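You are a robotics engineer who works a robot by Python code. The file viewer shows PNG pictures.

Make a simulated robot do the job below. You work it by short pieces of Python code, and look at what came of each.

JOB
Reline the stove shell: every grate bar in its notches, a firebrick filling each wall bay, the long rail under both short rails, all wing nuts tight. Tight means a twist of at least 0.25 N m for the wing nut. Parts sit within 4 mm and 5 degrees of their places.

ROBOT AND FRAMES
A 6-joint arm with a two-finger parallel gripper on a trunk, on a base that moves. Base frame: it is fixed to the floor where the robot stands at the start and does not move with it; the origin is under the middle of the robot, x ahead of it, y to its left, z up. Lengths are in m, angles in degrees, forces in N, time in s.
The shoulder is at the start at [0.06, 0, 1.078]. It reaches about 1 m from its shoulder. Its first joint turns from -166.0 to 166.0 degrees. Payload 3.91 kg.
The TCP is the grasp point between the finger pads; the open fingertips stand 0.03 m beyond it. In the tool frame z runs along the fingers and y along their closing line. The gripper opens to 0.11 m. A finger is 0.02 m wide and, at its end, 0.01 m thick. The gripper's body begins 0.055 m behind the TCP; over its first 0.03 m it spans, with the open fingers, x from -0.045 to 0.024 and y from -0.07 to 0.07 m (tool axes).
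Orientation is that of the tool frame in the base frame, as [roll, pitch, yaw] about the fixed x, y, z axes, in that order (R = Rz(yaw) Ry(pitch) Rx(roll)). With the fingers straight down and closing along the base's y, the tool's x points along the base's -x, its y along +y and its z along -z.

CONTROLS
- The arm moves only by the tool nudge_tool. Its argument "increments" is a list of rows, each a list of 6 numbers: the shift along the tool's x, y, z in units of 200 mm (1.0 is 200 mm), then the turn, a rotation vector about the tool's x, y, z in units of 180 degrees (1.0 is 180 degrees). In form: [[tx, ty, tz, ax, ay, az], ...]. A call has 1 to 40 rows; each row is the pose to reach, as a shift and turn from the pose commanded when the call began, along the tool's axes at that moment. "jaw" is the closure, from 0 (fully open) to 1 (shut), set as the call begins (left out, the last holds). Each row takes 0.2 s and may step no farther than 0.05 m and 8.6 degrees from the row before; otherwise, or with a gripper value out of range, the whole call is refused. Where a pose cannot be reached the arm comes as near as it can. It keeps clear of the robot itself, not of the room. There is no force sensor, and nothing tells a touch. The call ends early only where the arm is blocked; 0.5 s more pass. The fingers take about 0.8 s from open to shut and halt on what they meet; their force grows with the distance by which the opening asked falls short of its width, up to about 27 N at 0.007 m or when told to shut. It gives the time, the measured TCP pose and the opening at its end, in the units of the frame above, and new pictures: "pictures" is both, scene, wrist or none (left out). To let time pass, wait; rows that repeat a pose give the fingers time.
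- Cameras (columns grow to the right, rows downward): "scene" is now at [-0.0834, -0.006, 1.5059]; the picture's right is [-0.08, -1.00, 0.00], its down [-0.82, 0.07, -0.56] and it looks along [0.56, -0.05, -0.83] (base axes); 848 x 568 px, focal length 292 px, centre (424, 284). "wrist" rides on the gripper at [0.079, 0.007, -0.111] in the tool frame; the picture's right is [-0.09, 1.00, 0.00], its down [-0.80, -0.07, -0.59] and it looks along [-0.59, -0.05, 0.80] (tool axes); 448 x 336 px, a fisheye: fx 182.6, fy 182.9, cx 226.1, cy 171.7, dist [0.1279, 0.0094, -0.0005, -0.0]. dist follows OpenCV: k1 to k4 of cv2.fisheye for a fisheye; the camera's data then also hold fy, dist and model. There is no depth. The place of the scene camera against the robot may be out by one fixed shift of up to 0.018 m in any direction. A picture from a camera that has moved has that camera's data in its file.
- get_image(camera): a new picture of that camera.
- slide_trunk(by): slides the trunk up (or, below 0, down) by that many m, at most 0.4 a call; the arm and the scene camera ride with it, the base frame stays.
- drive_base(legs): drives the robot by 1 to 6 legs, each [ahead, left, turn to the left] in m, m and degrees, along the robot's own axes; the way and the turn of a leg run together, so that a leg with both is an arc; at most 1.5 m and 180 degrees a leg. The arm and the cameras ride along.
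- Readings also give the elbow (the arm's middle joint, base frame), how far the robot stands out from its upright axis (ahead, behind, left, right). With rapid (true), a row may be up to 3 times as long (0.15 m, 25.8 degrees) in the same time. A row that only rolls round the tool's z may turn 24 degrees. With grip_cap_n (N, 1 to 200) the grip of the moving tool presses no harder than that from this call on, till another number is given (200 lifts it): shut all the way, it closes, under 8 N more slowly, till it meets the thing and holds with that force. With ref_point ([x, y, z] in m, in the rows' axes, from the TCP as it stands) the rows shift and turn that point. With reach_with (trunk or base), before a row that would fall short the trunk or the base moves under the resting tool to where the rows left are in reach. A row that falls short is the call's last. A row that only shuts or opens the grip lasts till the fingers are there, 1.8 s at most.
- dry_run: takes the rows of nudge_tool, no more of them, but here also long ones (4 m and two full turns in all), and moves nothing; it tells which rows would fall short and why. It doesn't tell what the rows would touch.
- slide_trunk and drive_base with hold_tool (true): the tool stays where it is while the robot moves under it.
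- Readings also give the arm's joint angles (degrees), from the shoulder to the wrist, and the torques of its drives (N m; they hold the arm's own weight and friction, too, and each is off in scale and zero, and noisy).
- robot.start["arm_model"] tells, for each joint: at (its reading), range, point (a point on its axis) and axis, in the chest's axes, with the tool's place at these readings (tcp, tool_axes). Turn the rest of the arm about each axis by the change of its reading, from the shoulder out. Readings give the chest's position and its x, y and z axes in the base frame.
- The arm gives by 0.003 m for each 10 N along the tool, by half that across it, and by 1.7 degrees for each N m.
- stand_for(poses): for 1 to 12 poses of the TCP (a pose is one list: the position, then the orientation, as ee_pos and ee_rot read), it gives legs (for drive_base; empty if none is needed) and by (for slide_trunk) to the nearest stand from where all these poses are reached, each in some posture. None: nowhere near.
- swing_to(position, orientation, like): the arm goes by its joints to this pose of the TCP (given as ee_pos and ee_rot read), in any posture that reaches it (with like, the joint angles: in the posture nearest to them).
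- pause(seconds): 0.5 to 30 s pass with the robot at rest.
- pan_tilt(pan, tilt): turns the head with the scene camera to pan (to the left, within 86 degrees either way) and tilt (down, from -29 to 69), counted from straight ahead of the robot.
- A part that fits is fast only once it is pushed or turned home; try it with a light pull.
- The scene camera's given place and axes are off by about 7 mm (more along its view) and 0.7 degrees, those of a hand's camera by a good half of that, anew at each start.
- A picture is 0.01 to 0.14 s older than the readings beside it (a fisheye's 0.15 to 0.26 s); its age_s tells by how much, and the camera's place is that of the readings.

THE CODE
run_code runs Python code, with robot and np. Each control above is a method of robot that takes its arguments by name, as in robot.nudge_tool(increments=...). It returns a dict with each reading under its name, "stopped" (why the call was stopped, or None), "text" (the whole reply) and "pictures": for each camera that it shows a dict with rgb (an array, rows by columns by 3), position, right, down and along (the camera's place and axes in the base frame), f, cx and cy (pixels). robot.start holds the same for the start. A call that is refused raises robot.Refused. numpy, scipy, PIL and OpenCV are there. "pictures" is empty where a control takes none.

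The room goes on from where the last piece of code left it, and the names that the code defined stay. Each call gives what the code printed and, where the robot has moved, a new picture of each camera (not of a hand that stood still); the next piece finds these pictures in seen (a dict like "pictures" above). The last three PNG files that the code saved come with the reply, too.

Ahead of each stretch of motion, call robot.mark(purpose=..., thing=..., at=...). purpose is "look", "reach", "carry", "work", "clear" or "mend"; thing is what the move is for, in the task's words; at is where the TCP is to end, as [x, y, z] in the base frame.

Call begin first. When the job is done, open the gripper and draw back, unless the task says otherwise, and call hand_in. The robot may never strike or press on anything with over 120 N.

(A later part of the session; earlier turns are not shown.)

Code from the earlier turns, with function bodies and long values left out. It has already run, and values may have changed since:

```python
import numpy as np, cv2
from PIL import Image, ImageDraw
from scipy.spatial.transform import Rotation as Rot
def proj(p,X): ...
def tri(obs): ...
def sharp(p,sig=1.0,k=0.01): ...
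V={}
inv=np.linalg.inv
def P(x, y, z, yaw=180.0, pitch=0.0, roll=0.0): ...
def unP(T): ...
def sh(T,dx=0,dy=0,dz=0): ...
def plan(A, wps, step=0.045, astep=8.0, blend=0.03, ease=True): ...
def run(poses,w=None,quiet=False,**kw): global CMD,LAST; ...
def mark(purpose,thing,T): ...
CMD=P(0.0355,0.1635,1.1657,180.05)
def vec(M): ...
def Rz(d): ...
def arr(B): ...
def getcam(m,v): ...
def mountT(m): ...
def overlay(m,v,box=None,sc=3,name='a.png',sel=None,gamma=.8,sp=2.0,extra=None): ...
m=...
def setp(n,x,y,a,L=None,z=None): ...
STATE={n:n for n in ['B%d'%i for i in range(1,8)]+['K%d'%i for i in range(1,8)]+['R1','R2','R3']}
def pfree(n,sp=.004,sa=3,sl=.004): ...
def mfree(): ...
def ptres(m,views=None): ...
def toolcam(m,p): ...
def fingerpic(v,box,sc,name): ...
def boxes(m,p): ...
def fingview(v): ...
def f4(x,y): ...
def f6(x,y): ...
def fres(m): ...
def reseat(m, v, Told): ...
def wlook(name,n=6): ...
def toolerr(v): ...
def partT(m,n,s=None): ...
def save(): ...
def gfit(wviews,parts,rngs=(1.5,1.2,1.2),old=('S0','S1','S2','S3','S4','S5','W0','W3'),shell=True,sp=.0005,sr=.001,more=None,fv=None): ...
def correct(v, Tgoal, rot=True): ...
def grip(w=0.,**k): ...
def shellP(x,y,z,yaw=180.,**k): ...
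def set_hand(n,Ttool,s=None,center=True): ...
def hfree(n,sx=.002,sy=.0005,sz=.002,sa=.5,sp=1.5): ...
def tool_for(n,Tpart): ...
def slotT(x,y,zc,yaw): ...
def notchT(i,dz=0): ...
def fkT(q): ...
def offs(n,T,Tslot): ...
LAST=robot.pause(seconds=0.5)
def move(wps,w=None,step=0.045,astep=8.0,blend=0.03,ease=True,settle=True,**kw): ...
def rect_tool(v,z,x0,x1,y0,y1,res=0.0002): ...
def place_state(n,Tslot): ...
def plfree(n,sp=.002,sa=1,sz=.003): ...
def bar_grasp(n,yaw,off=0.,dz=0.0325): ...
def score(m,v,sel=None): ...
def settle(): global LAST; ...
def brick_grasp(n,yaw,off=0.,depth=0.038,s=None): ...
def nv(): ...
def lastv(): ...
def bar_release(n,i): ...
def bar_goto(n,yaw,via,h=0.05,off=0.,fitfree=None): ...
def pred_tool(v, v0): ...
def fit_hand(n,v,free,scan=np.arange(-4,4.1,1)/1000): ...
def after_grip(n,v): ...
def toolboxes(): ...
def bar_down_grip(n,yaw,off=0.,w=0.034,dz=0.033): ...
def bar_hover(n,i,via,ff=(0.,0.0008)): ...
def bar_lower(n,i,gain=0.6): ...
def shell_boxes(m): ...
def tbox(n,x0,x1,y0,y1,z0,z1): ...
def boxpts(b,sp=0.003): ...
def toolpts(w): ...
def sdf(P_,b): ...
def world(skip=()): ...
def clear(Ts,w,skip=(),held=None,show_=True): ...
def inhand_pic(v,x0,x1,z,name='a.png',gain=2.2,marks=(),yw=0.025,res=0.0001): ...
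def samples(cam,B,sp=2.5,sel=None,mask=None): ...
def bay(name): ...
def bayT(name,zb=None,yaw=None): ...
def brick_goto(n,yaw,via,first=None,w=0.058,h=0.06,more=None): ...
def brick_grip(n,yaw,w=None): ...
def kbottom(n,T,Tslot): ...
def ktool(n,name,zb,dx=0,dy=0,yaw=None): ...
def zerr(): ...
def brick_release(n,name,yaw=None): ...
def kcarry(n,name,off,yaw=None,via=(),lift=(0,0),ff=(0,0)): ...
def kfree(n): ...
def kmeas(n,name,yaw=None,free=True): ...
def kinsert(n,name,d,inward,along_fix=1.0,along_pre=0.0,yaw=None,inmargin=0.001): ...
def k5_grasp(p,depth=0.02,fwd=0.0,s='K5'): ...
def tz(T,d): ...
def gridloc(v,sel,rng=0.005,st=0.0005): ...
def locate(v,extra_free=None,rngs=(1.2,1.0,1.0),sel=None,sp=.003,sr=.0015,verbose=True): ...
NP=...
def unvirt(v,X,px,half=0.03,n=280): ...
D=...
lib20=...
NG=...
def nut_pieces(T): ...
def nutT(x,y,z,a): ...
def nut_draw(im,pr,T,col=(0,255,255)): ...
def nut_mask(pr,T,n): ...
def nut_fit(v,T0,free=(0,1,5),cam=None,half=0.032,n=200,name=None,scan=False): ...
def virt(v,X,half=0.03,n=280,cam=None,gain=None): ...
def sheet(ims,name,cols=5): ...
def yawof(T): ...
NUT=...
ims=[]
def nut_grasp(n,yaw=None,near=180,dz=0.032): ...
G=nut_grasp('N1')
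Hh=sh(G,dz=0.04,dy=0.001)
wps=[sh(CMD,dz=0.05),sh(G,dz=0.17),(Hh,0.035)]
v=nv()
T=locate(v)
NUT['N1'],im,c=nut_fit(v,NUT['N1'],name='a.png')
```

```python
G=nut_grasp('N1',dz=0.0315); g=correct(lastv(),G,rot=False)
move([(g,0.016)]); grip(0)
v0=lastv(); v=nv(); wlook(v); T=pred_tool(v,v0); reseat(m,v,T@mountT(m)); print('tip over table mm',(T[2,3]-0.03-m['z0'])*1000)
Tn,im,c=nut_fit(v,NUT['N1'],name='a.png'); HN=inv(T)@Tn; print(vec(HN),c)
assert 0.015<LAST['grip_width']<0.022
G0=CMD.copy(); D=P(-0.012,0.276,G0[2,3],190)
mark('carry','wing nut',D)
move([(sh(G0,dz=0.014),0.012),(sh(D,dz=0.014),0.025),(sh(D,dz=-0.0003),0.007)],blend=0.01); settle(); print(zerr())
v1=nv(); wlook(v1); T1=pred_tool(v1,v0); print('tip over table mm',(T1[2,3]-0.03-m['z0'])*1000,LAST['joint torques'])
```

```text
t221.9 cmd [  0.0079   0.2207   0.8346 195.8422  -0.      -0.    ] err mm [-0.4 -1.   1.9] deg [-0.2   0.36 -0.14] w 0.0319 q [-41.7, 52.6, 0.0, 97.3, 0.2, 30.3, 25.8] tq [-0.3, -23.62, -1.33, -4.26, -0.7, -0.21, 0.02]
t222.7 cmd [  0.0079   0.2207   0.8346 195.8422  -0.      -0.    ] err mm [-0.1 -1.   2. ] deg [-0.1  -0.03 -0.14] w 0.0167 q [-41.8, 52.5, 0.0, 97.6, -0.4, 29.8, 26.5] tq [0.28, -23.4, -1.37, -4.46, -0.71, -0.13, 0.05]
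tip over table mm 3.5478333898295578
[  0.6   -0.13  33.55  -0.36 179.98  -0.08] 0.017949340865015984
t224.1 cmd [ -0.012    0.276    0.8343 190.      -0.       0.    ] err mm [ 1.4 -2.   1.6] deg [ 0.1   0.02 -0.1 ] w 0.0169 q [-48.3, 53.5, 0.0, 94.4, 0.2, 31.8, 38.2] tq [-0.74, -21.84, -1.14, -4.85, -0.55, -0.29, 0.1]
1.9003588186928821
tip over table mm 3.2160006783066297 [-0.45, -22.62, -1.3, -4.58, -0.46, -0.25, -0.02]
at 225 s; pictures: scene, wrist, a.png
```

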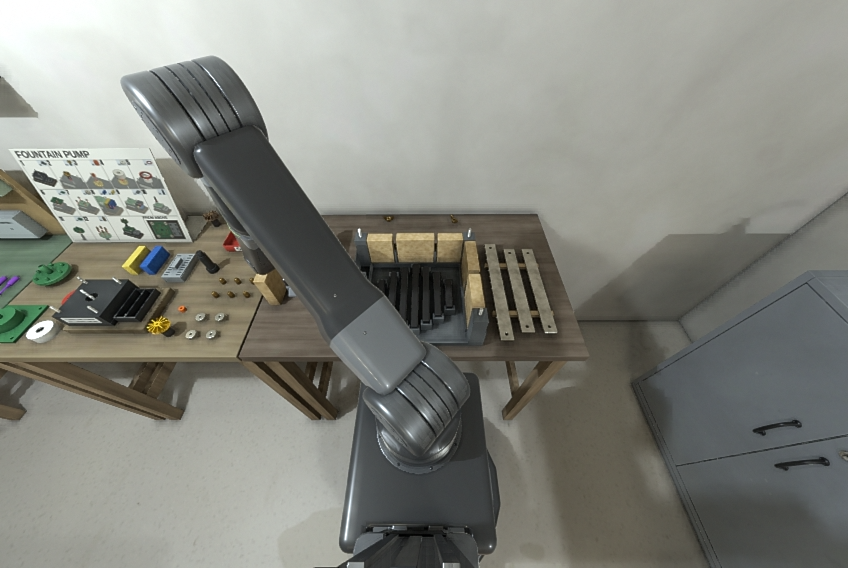

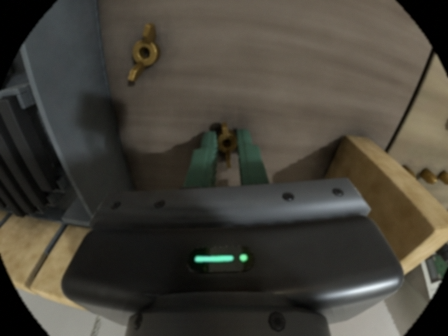

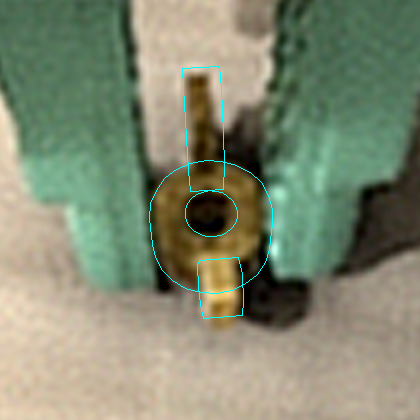

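```python
NG.update(r=0.009,t=0.0046,wing=[(0.008,0.001),(0.012,0.002),(0.0205,0.014),(0.0205,0.019),(0.017,0.022),(0.0125,0.019),(0.008,0.009)])
NUT['N1']=T1@HN
mark('clear','wing nut',sh(CMD,dz=0.04)); grip(0.030,quiet=True)
G=nut_grasp('N2',181); mark('reach','wing nut',G); Hh=sh(G,dz=0.036,dx=-0.002,dy=0.001)
wps=[(sh(CMD,dz=0.04),0.025),(Hh,0.03)]; clear(plan(CMD,wps,blend=0.012)+[G],0.030)
move(wps,blend=0.012); settle()
v=nv(); wlook(v); T=locate(v)
NUT['N2'],im,c=nut_fit(v,NUT['N2'],name='a.png'); print(NUT['N2'][:3,3],yawof(NUT['N2']),c); print(vec(inv(nut_grasp('N2',181))@T))
```

```text
{'body': (11.8, 'post'), 'fing': (7.5, 'wall'), 'cam': (29.0, 'post'), 'wrist': (20.7, 'post')}
t227.5 cmd [ -0.0792   0.212    0.8703 181.      -0.       0.    ] err mm [-2.8 -1.7 -0.1] deg [ 0.1 -0.2  0. ] w 0.0299 q [-49.9, 43.7, 0.0, 111.1, -0.2, 25.0, 49.0] tq [0.17, -19.71, -1.52, -4.25, -0.47, -0.2, -0.09]
grid [ 0.5  0.5 -0. ] 15.3/13.9 score 0.58 W73 vis-cam [0.65 0.65 0.13] vis-meas [ 2.44 -0.49  0.29  0.01 -0.01 -0.01] vis-cmd [ 0.18 -0.33  0.07  0.12 -0.21 -0.01]
[-0.0775  0.2109  0.8023] -25.055310682470942 0.0159950852394104
[  1.48   0.81 -36.07  -0.11  -0.21   0.01]
at 228 s; pictures: scene, wrist, a.png
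```

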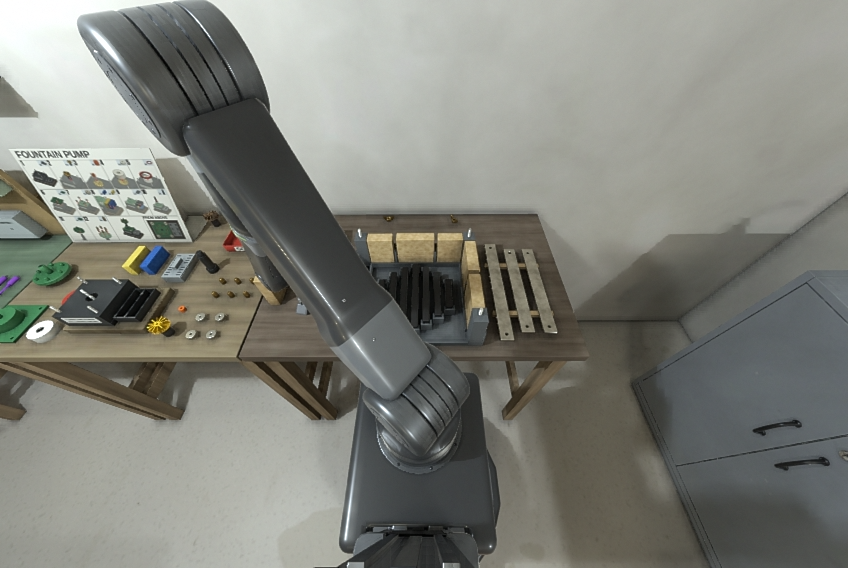

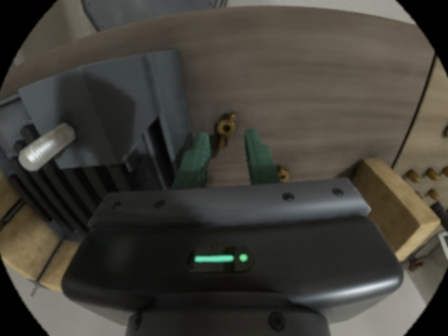

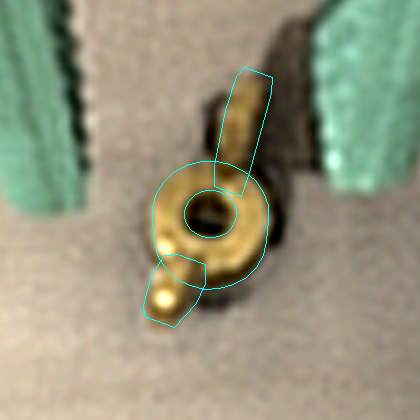

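```python
G=nut_grasp('N2',181,dz=0.0315); g=correct(lastv(),G,rot=False)
move([(g,0.016)]); grip(0)
v0=lastv(); v=nv(); wlook(v); T=pred_tool(v,v0); reseat(m,v,T@mountT(m)); print('tip over table mm',(T[2,3]-0.03-m['z0'])*1000)
Tn,im,c=nut_fit(v,NUT['N2'],name='a.png'); HN=inv(T)@Tn; print(vec(HN),c)
assert 0.015<LAST['grip_width']<0.022
G0=CMD.copy(); D=P(-0.085,0.28,G0[2,3],197)
mark('carry','wing nut',D)
move([(sh(G0,dz=0.014),0.012),(sh(D,dz=0.014),0.025),(sh(D,dz=-0.0003),0.007)],blend=0.01); print(zerr())
v1=nv(); wlook(v1); T1=pred_tool(v1,v0); print('tip over table mm',(T1[2,3]-0.03-m['z0'])*1000,LAST['joint torques']); NUT['N2']=T1@HN
```

```text
t229.1 cmd [ -0.0777   0.2112   0.8337 181.      -0.       0.    ] err mm [-1.2 -0.6  0.9] deg [ 0.1 -0.1  0. ] w 0.0299 q [-49.4, 49.5, 0.0, 110.7, -0.2, 19.6, 48.6] tq [-0.29, -21.7, -1.08, -3.14, -0.49, -0.23, 0.0]
t230.1 cmd [ -0.0777   0.2112   0.8337 181.      -0.       0.    ] err mm [-1.1 -0.9  0.9] deg [ 0.1 -0.1  0. ] w 0.0158 q [-49.4, 49.5, 0.0, 110.7, -0.2, 19.6, 48.6] tq [-0.35, -21.24, -1.04, -3.37, -0.49, -0.12, 0.02]
tip over table mm 2.1437913210118342
[  -0.21    0.13   32.14   35.7  -176.27   -0.24] 0.01078809890896082
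t231.8 cmd [ -0.085    0.28     0.8334 197.      -0.       0.    ] err mm [ 2.3 -1.7  0.6] deg [ 0.03 -0.1  -0.3 ] w 0.0158 q [-56.0, 51.2, 0.0, 103.3, 0.0, 25.2, 39.2] tq [-0.67, -22.07, -1.13, -4.63, -0.56, -0.21, 0.0]
0.628188099819682
tip over table mm 2.1763987983202115 [-0.67, -22.07, -1.13, -4.63, -0.56, -0.21, 0.0]
at 232 s; pictures: scene, wrist, a.png
```

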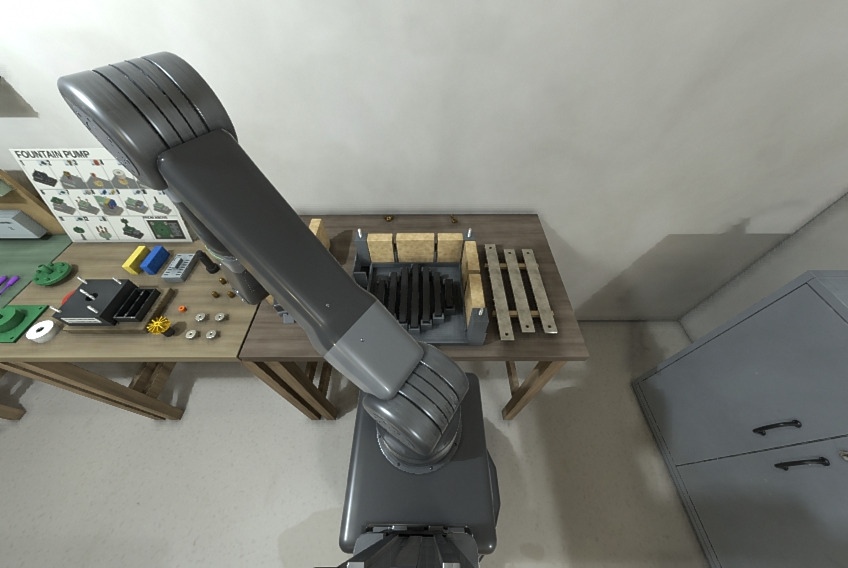

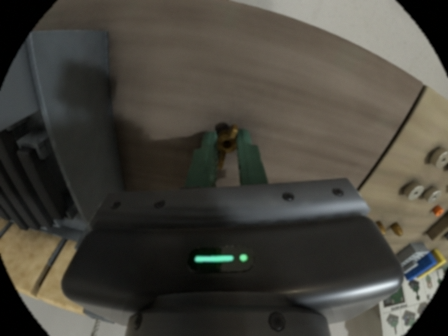

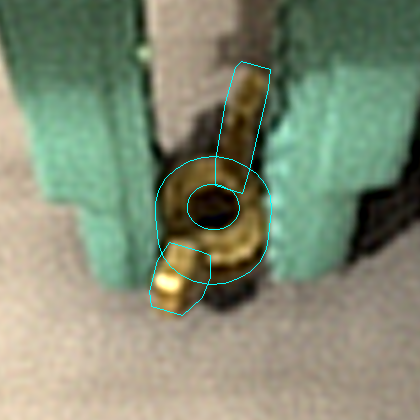

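```python
mark('clear','wing nut',sh(CMD,dz=0.04)); grip(0.030,quiet=True)
G=brick_grasp('K2',180); mark('reach','firebrick',G); m['K2L']=0.076
wps=[(sh(CMD,dz=0.04),0.025),sh(CMD,dz=0.15),sh(G,dz=0.085),(sh(G,dz=0.06),0.03)]; clear(plan(CMD,wps,blend=0.04),0.054)
move([(sh(CMD,dz=0.03),0.025)],ease=False,quiet=True)
move(wps[1:],w=0.054,blend=0.04); settle()
v=nv(); wlook(v); locate(v,{'K2x':(None,.002),'K2y':(None,.002),'K2a':(None,1)})
ims=[]
for n in('N1','N2'):
    NUT[n]=nutT(*NUT[n][:2,3],m['z0'],yawof(NUT[n])); NUT[n],im,c=nut_fit(v,NUT[n]); print(n,NUT[n][:3,3],yawof(NUT[n]),c); ims.append(im)
sheet(ims,'b.png',2)
overlay(m,v,(0,0,448,200),3,'a.png',gamma=.7)
```

```text
{'body': (43.7, 'K2'), 'fing': (24.6, 'K2')}
t236.2 cmd [  0.0115   0.4012   0.9672 180.5162  -0.      -0.    ] err mm [-0.5 -2.   1.2] deg [-0.4  -0.    0.08] w 0.0539 q [-54.9, 48.1, 0.0, 72.9, -0.1, 59.1, 54.3] tq [-0.1, -25.91, -1.34, -7.84, -0.98, -0.12, 0.02]
grid [ 2. -0. -1.] 15.0/14.4 score 0.52 W76 vis-cam [ 2.63  0.41 -0.17] vis-meas [ 3.51  0.07 -0.41  0.24  0.02 -0.09] vis-cmd [ 2.96 -1.97  0.63 -0.16  0.02 -0.01]
K2x=0.0122(0.3) K2y=0.4021(0.2) K2a=-0.0308(300.7)
N1 [-0.0086  0.2758  0.8023] 10.030984506344792 0.014896517619490623
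N2 [-0.082   0.2792  0.8023] -7.001949994820287 0.013718090951442719
at 237 s; pictures: scene, wrist, b.png, a.png
```

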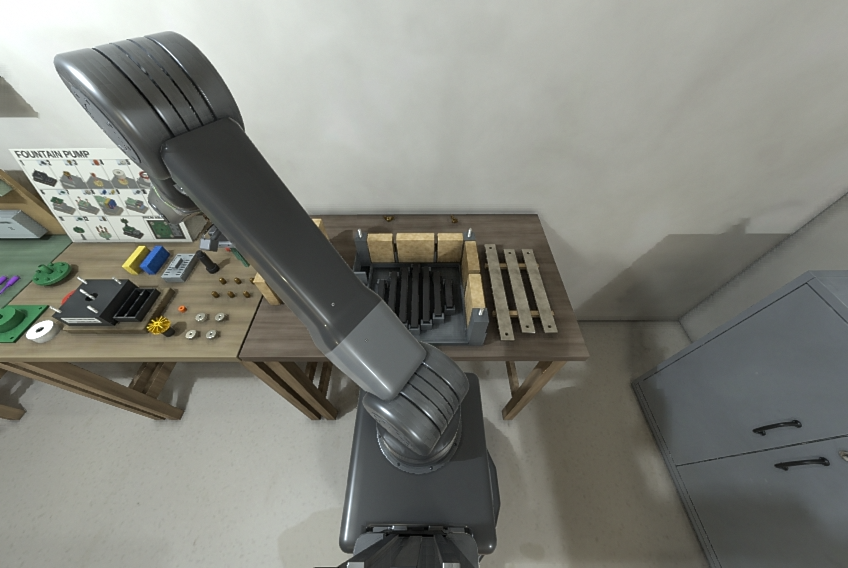

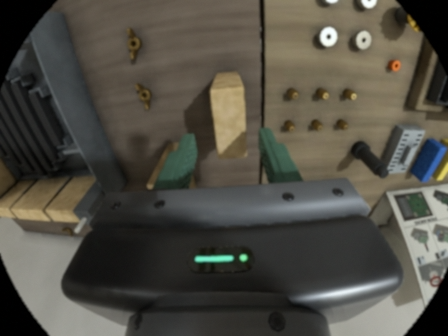

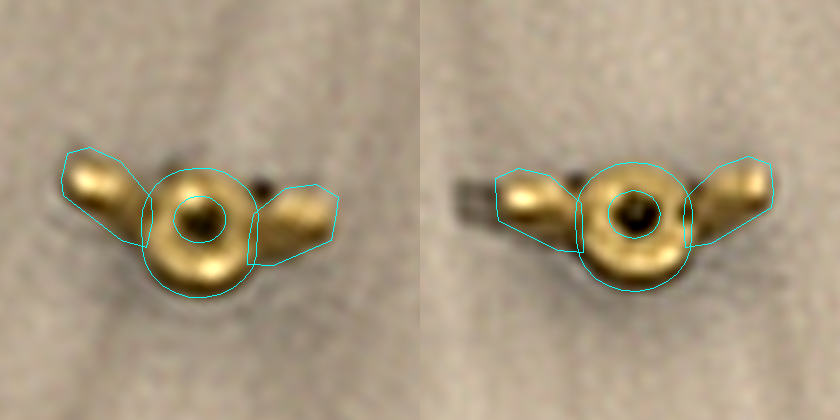

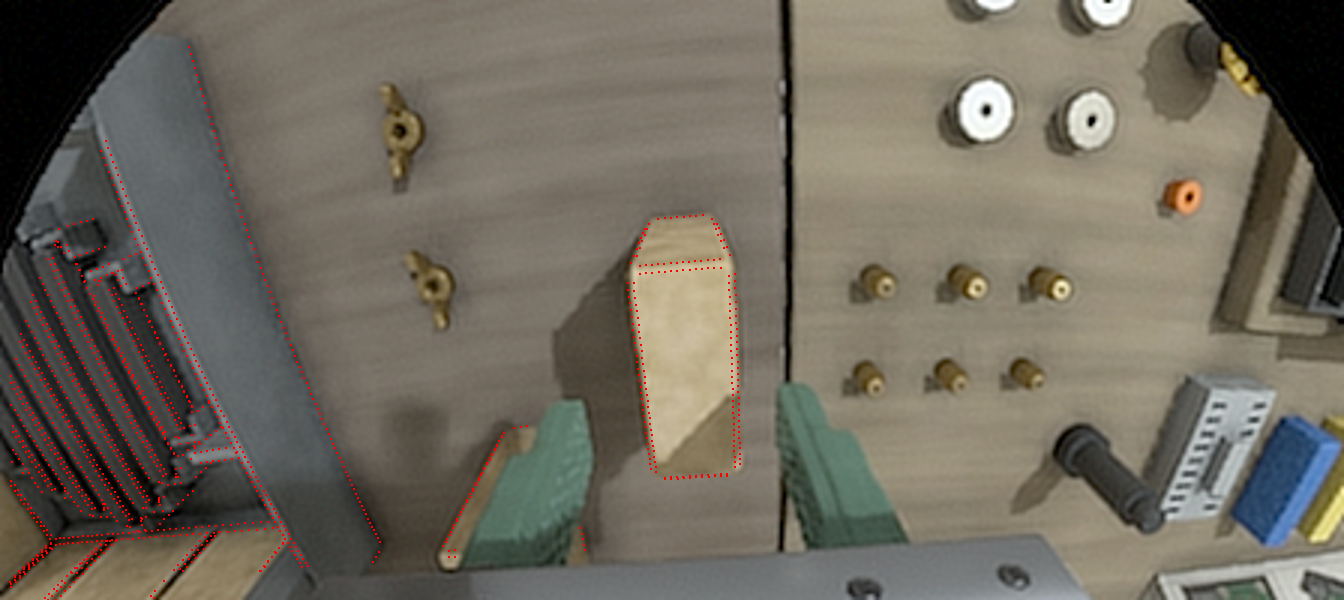

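```python
brick_grip('K2',180)
assert abs(LAST['grip_width']-0.032)<0.001
d,a=kcarry('K2','LB',(-0.005,-0.001),ff=(-0.0005,0.0))
overlay(m,lastv(),(130,0,330,200),4,'a.png',gamma=.7); save()
```

```text
t238.0 cmd [  0.0092   0.404    0.9065 179.9692  -0.       0.    ] err mm [ 0.6 -3.2  0.2] deg [0.1  0.1  0.23] w 0.0539 q [-55.1, 53.4, 0.0, 74.6, 0.2, 51.9, 54.8] tq [-0.53, -27.61, -1.44, -7.45, -0.89, -0.22, 0.06]
t239.0 cmd [  0.0092   0.404    0.9065 179.9692  -0.       0.    ] err mm [-0.9 -1.6  1.8] deg [-0.    0.2   0.23] w 0.032 q [-55.1, 53.4, 0.0, 74.5, 0.3, 52.1, 54.7] tq [1.32, -26.6, -1.55, -8.09, -1.2, -0.18, -0.01]
W77 vis-cam [1.87 0.62 0.47] vis-meas [ 3.72 -1.06 -1.05  0.17  0.04 -0.09] vis-cmd [ 2.82 -2.63  0.71  0.17  0.24  0.14]
from map [ -0.34   0.    48.51 180.    -0.     0.37]
K2hx=-0.0008(0.2) K2hy=0.0001(0.1) K2hz=0.0475(0.5) K2ha=-0.2970(186.5) K2hp=0.0137(47.4) K2hr=179.9340(117.0)
{'held': (6.0, 'wall'), 'fing': (46.8, 'post')}
every row is in reach
t242.5 cmd [  0.0777   0.1512   0.9803 180.1077  -0.0137   0.    ] err mm [-1.  -1.7  0.9] deg [-0.    0.21  0.09] w 0.032 q [-29.4, 37.7, 0.0, 90.4, 0.2, 52.0, 29.2] tq [-0.36, -24.34, -1.26, -9.04, -1.26, -0.06, -0.01]
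grid [1.  0.5 0.5] 16.2/15.5 score 0.52 W78 vis-cam [ 0.69 -0.14  0.28] vis-meas [ 1.39 -1.54  0.73  0.12 -0.03 -0.06] vis-cmd [ 0.43 -3.21  1.86  0.12  0.18  0.03]
K2hx=-0.0000(0.2) K2hy=-0.0001(0.1) K2hz=0.0456(0.5) K2ha=-0.2220(204.0) K2hp=0.0165(47.0) K2hr=179.8738(120.5)
K2 bottom-slot mm [-6.14 -3.95 71.86] top [-5.77 -4.44] deg [0.25 0.19 0.26]
at 243 s; pictures: scene, wrist, a.png
```

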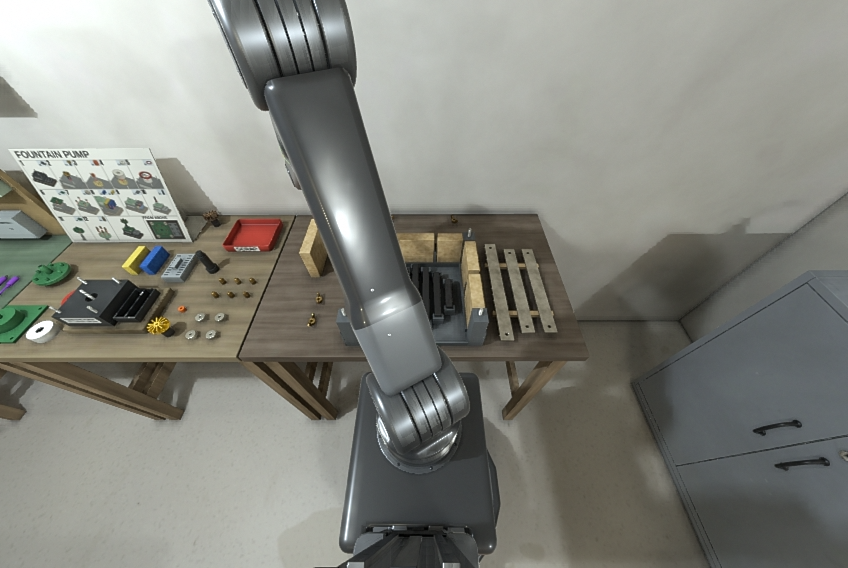

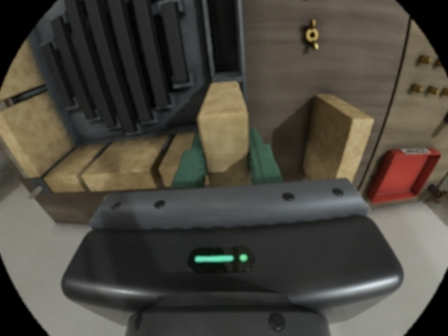

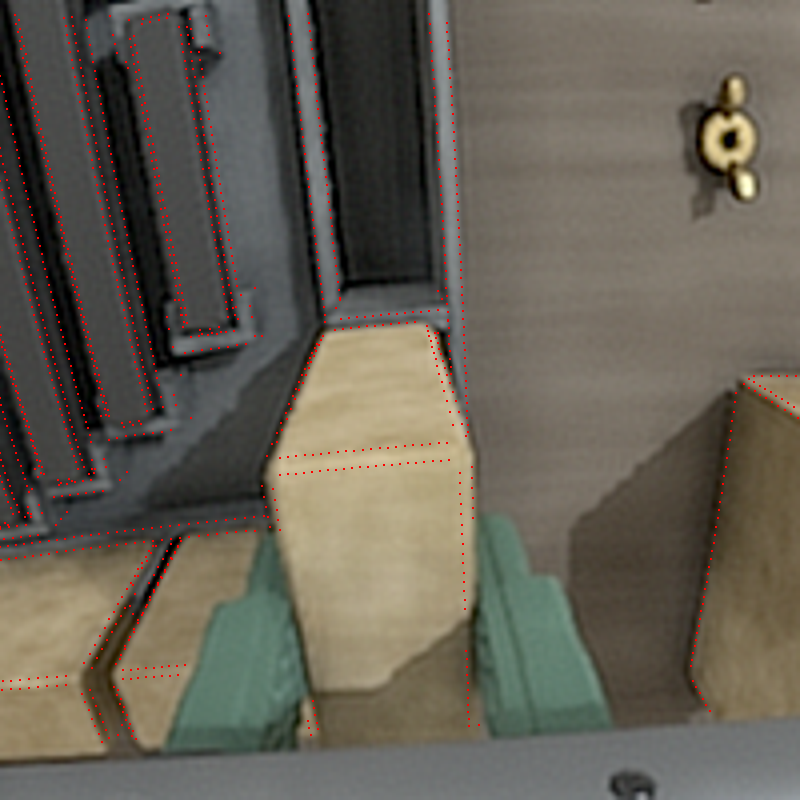

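```python
d2=d.copy(); d2[1]+=0.001
ok=kinsert('K2','LB',d2,(0,-1),along_pre=0.0003,inmargin=0.002); print(ok)
d,a=kmeas('K2','LB'); save()
```

```text
t244.3 cmd [  0.0842   0.1522   0.9634 180.1077  -0.0137   0.    ] err mm [-0.2 -1.4  1.8] deg [ 0.1   0.41 -0.01] w 0.032 q [-29.2, 40.1, 0.0, 89.6, 0.3, 50.6, 28.8] tq [0.79, -24.44, -1.2, -10.36, -1.54, -0.69, 0.03]
lag 1.3 1.5
t245.7 cmd [  0.0842   0.1557   0.9189 180.1077  -0.0137   0.    ] err mm [-2.  -1.9  2.2] deg [-0.    0.11 -0.11] w 0.032 q [-29.6, 44.7, 0.0, 90.8, 0.2, 44.6, 29.3] tq [0.67, -24.6, -1.24, -9.07, -1.59, -1.14, 0.0]
lag 2.2
t246.5 cmd [  0.0842   0.1543   0.9064 180.1077  -0.0137   0.    ] err mm [-1.8 -3.1  5.3] deg [-0.    0.01 -0.11] w 0.032 q [-29.4, 45.8, 0.0, 91.0, 0.2, 43.3, 29.1] tq [0.26, -20.09, -1.08, -5.74, -0.89, -0.9, 0.06]
lag 4.9
True
grid [-0.   0.5 -0.5] 13.9/13.3 score 0.47 W79 vis-cam [ 0.1   0.37 -0.65] vis-meas [ 1.56  0.82 -0.24 -0.07  0.02  0.13] vis-cmd [-0.2  -2.32  5.05 -0.07  0.04  0.02]
K2hx=-0.0007(0.1)
tq [0.38, -20.95, -1.21, -5.69, -0.97, -1.0, 0.12]
K2 bottom-slot mm [ 0.61 -0.29  1.19] top [ 0.69 -0.4 ] deg [0.06 0.04 0.24]
at 247 s; pictures: scene, wrist
```

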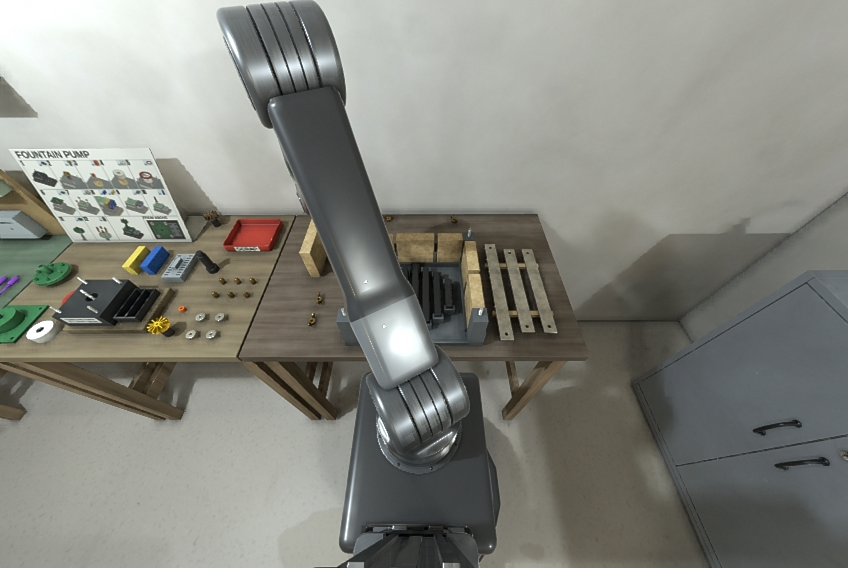

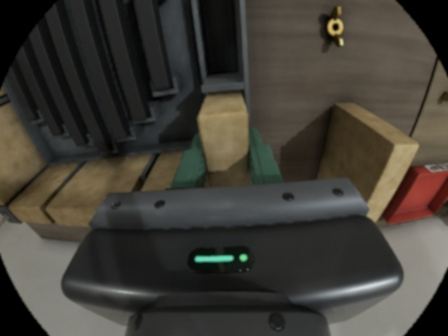

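```python
brick_release('K2','LB'); m['K2px']+=0.0008
m['K1L']=0.152
v=brick_goto('K1',180,[],first=[(sh(CMD,dz=0.05),0.035),sh(CMD,dz=0.10)],w=0.052,more={**plfree('K2',.001,.3,.0015),'K1L':(None,.001)})
overlay(m,v,(0,0,448,200),3,'a.png',gamma=.7)
```

```text
t250.3 cmd [  0.1536   0.3065   0.9672 179.6872  -0.       0.    ] err mm [ 0.6 -2.2 -0.3] deg [-0.1   0.2   0.01] w 0.0518 q [-38.6, 53.3, 0.0, 62.4, 0.1, 64.4, 38.8] tq [-0.3, -28.29, -1.44, -8.5, -0.96, -0.24, 0.05]
grid [-0.  1. -0.] 16.7/16.4 score 0.62 W80 vis-cam [ 0.96 -1.55 -1.34] vis-meas [ 1.64 -1.34 -0.99  0.12 -0.08  0.02] vis-cmd [ 1.93 -3.13 -1.36  0.12  0.12  0.04]
K1tx=0.1546(0.5) K1ty=0.3044(0.3) K1ta=0.1574(164.7) K2px=0.0855(0.1) K2py=0.1509(0.4) K2pa=-179.9242(256.3) K2pz=0.0028(0.4) K1L=0.1519(1.0)
at 251 s; pictures: scene, wrist, a.png
```

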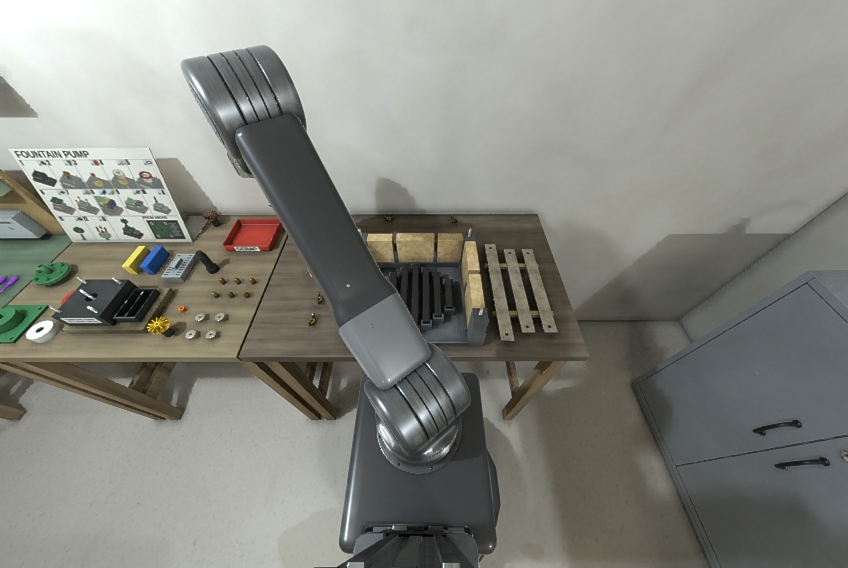

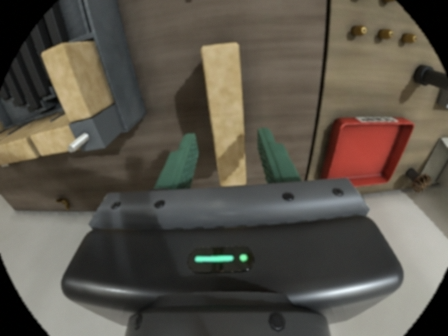

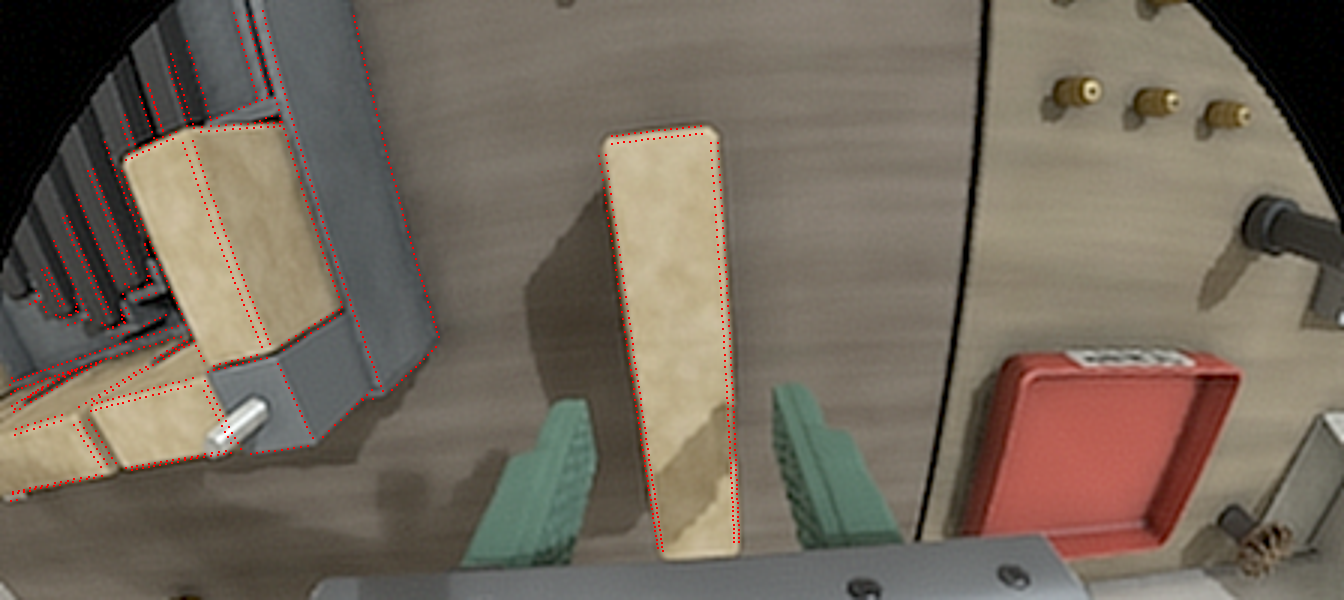

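```python
import inspect
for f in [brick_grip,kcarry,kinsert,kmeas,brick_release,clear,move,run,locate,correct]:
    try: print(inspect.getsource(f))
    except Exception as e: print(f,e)
print(STATE.keys())
print(unP(CMD))
```

```text
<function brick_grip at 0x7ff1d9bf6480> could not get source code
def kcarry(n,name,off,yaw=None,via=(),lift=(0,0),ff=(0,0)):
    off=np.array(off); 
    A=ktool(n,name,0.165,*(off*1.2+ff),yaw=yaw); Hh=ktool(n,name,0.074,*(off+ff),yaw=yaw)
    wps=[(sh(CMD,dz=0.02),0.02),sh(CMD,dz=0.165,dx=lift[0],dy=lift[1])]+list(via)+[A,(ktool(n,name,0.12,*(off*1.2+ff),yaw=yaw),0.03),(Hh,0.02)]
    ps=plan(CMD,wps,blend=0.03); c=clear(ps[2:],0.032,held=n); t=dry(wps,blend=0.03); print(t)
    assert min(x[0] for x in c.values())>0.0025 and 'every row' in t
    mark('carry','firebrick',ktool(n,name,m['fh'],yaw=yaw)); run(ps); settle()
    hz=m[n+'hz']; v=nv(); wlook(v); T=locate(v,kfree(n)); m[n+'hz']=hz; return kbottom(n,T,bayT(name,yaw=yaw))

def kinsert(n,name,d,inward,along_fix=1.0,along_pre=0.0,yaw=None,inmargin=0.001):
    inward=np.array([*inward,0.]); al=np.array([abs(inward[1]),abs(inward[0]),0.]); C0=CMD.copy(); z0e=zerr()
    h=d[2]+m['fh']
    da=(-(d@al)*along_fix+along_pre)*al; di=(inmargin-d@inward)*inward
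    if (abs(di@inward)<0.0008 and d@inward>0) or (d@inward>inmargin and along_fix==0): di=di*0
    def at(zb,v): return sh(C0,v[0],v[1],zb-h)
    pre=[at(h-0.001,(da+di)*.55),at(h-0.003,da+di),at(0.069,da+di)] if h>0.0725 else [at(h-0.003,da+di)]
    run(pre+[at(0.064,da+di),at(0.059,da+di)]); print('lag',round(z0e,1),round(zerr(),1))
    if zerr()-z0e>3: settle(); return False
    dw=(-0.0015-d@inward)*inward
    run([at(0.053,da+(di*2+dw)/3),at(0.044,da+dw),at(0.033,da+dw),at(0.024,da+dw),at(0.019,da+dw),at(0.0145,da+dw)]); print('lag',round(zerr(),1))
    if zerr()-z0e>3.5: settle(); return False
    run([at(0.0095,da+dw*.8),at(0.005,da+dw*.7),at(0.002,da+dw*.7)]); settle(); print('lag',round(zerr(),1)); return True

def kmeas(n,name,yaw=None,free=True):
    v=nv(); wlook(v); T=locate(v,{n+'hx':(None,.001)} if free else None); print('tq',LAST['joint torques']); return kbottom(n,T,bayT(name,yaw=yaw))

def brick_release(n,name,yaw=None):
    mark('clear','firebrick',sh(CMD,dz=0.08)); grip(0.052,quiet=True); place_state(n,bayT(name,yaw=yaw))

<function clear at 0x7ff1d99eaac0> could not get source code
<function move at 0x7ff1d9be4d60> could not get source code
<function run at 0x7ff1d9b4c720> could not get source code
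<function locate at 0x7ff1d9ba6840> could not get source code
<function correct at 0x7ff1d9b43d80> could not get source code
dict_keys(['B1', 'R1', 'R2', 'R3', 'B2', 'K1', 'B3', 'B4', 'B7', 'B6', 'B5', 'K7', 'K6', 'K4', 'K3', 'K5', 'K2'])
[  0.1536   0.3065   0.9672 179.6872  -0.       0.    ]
at 251 s; pictures: none, as the robot has not moved
```

```python
brick_grip('K1',180)
print(LAST.keys())
```

```text
t251.9 cmd [  0.1526   0.3076   0.9085 180.1574  -0.       0.    ] err mm [-0.1 -1.3 -0.4] deg [-0.    0.3   0.14] w 0.0518 q [-38.8, 58.2, 0.0, 63.8, 0.1, 58.2, 38.5] tq [0.23, -29.11, -1.3, -8.06, -0.99, -0.25, -0.03]
t253.0 cmd [  0.1526   0.3076   0.9085 180.1574  -0.       0.    ] err mm [-0.3 -1.5 -0.2] deg [-0.    0.2   0.14] w 0.0321 q [-38.8, 58.1, 0.0, 63.9, 0.1, 58.1, 38.5] tq [0.09, -28.85, -0.97, -8.11, -0.99, -0.09, 0.03]
W81 vis-cam [ 0.73 -2.12 -0.82] vis-meas [ 1.94 -0.87 -1.72  0.08 -0.05 -0.1 ] vis-cmd [ 1.61 -2.35 -1.94  0.08  0.15  0.05]
from map [ -0.44   0.    47.84 180.    -0.     0.24]
K1hx=-0.0002(0.1) K1hy=0.0001(0.2) K1hz=0.0484(0.5) K1ha=-0.1073(139.5) K1hp=-0.0020(49.9) K1hr=180.0262(182.3)
dict_keys(['stopped', 'text', 'time', 'ee_pos', 'ee_rot', 'grip_width', 'joint angles', 'joint torques', 'elbow', "joints allow a turn about the tool's z of", 'trunk travel left (down, up)', 'robot x, y, heading', 'stands out', 'chest position', 'chest axes', 'head pan, tilt', 'pictures'])
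at 253 s; pictures: scene, wrist
```

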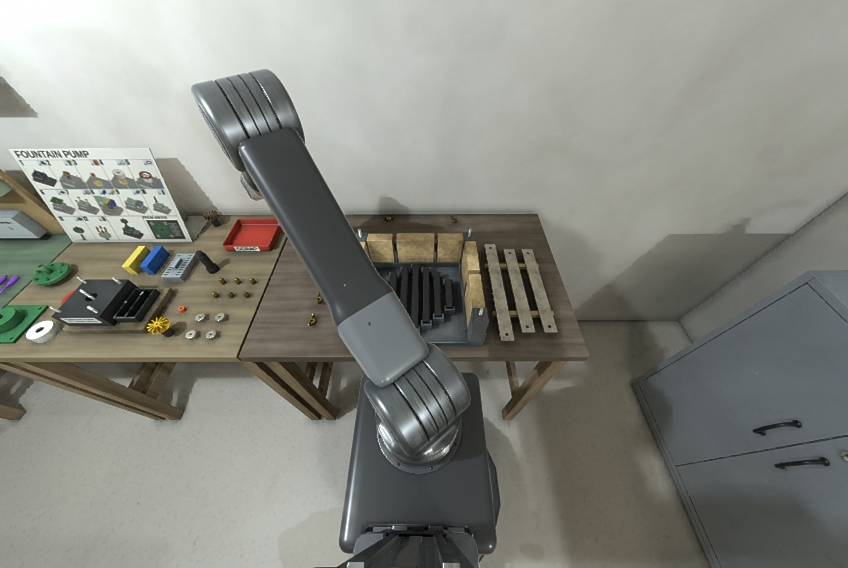

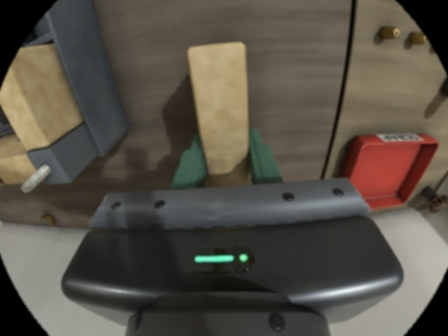

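```python
assert abs(LAST['grip_width']-0.032)<0.002
d,a=kcarry('K1','LF',(+0.004,-0.001))
print(d,a)
overlay(m,lastv(),(120,0,340,210),4,'o.png')
```

```text
{'held': (5.5, 'post')}
every row is in reach
t256.4 cmd [ -0.035    0.151    0.9812 180.1077   0.002    0.    ] err mm [-0.4  0.1  1.7] deg [-0.1   0.3   0.19] w 0.0321 q [-38.1, 28.1, 0.0, 107.5, 0.1, 44.6, 37.8] tq [-0.27, -20.78, -1.36, -8.94, -1.36, -0.2, 0.0]
grid [ 1.   1.  -0.5] 13.5/13.4 score 0.51 W82 vis-cam [0.71 0.61 0.1 ] vis-meas [ 2.73 -0.53 -0.23 -0.07  0.1   0.  ] vis-cmd [ 2.26 -0.4   1.52 -0.17  0.4   0.19]
K1hx=0.0000(0.1) K1hy=0.0001(0.2) K1hz=0.0486(0.4) K1ha=-0.0240(149.3) K1hp=-0.0010(49.9) K1hr=180.0203(182.8)
K1 bottom-slot mm [ 5.31 -1.63 71.52] top [ 6.09 -1.25] deg [-0.19  0.4   0.22]
[ 0.0053 -0.0016  0.0715] [-0.1914  0.4     0.2173]
at 257 s; pictures: scene, wrist, o.png
```

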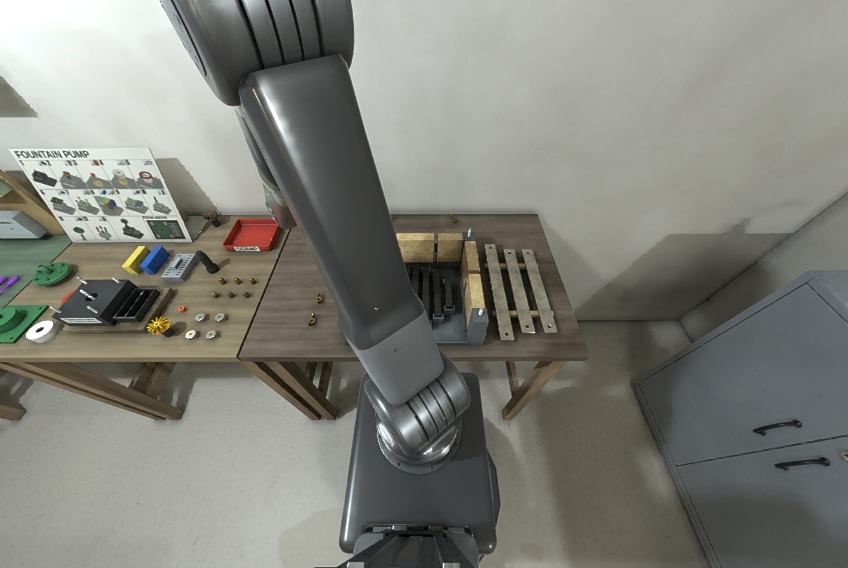

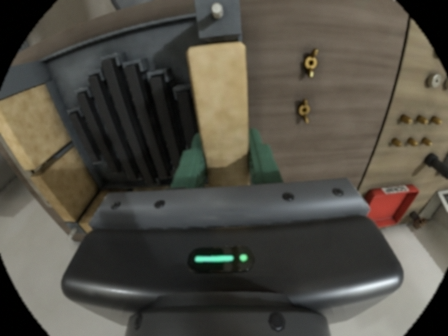

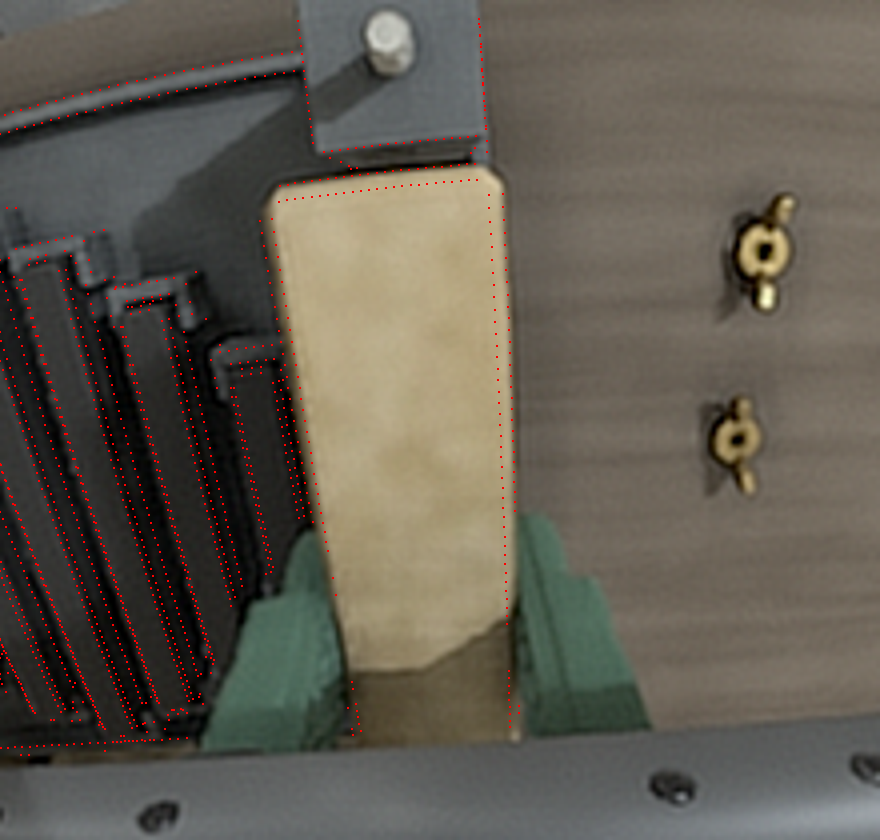

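```python
ok=kinsert('K1','LF',d,(0,-1),along_pre=-0.0003,inmargin=0.002)
print(ok)
d,a=kmeas('K1','LF')
overlay(m,lastv(),(120,0,340,210),4,'o.png')
```

```text
t258.2 cmd [ -0.0406   0.151    0.9646 180.1077   0.002    0.    ] err mm [ 0.6 -1.5  3.8] deg [-0.1   0.3   0.19] w 0.0321 q [-38.6, 29.7, 0.0, 109.1, 0.1, 41.3, 38.3] tq [0.32, -21.0, -1.47, -9.15, -1.28, -0.1, -0.08]
lag 1.7 2.9
t259.8 cmd [ -0.0406   0.1541   0.9201 180.1077   0.002    0.    ] err mm [-1.1 -1.3  1.8] deg [-0.1   0.3   0.19] w 0.0321 q [-38.9, 36.1, 0.0, 110.4, 0.1, 33.7, 38.6] tq [-0.8, -22.74, -1.2, -7.05, -1.09, -0.03, 0.03]
lag 1.4
t260.6 cmd [ -0.0406   0.1532   0.9076 180.1077   0.002    0.    ] err mm [-0.4 -3.1  2.9] deg [-0.4   0.2   0.19] w 0.0321 q [-38.9, 37.6, 0.0, 110.6, 0.0, 32.1, 38.7] tq [-1.0, -17.77, -1.26, -5.64, -0.36, -0.37, -0.14]
lag 3.5
True
grid [0.5 2.  0.5] 13.6/13.4 score 0.51 W83 vis-cam [0.5  1.76 0.96] vis-meas [ 1.1   2.21  2.5   0.21  0.1  -0.1 ] vis-cmd [ 0.75 -0.91  5.37 -0.19  0.3   0.09]
K1hx=0.0002(0.1)
tq [-0.66, -19.39, -1.17, -5.63, -0.55, -0.41, 0.04]
K1 bottom-slot mm [-1.82  0.01  1.85] top [-1.23  0.43] deg [-0.21  0.3   0.12]
at 261 s; pictures: scene, wrist, o.png
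```

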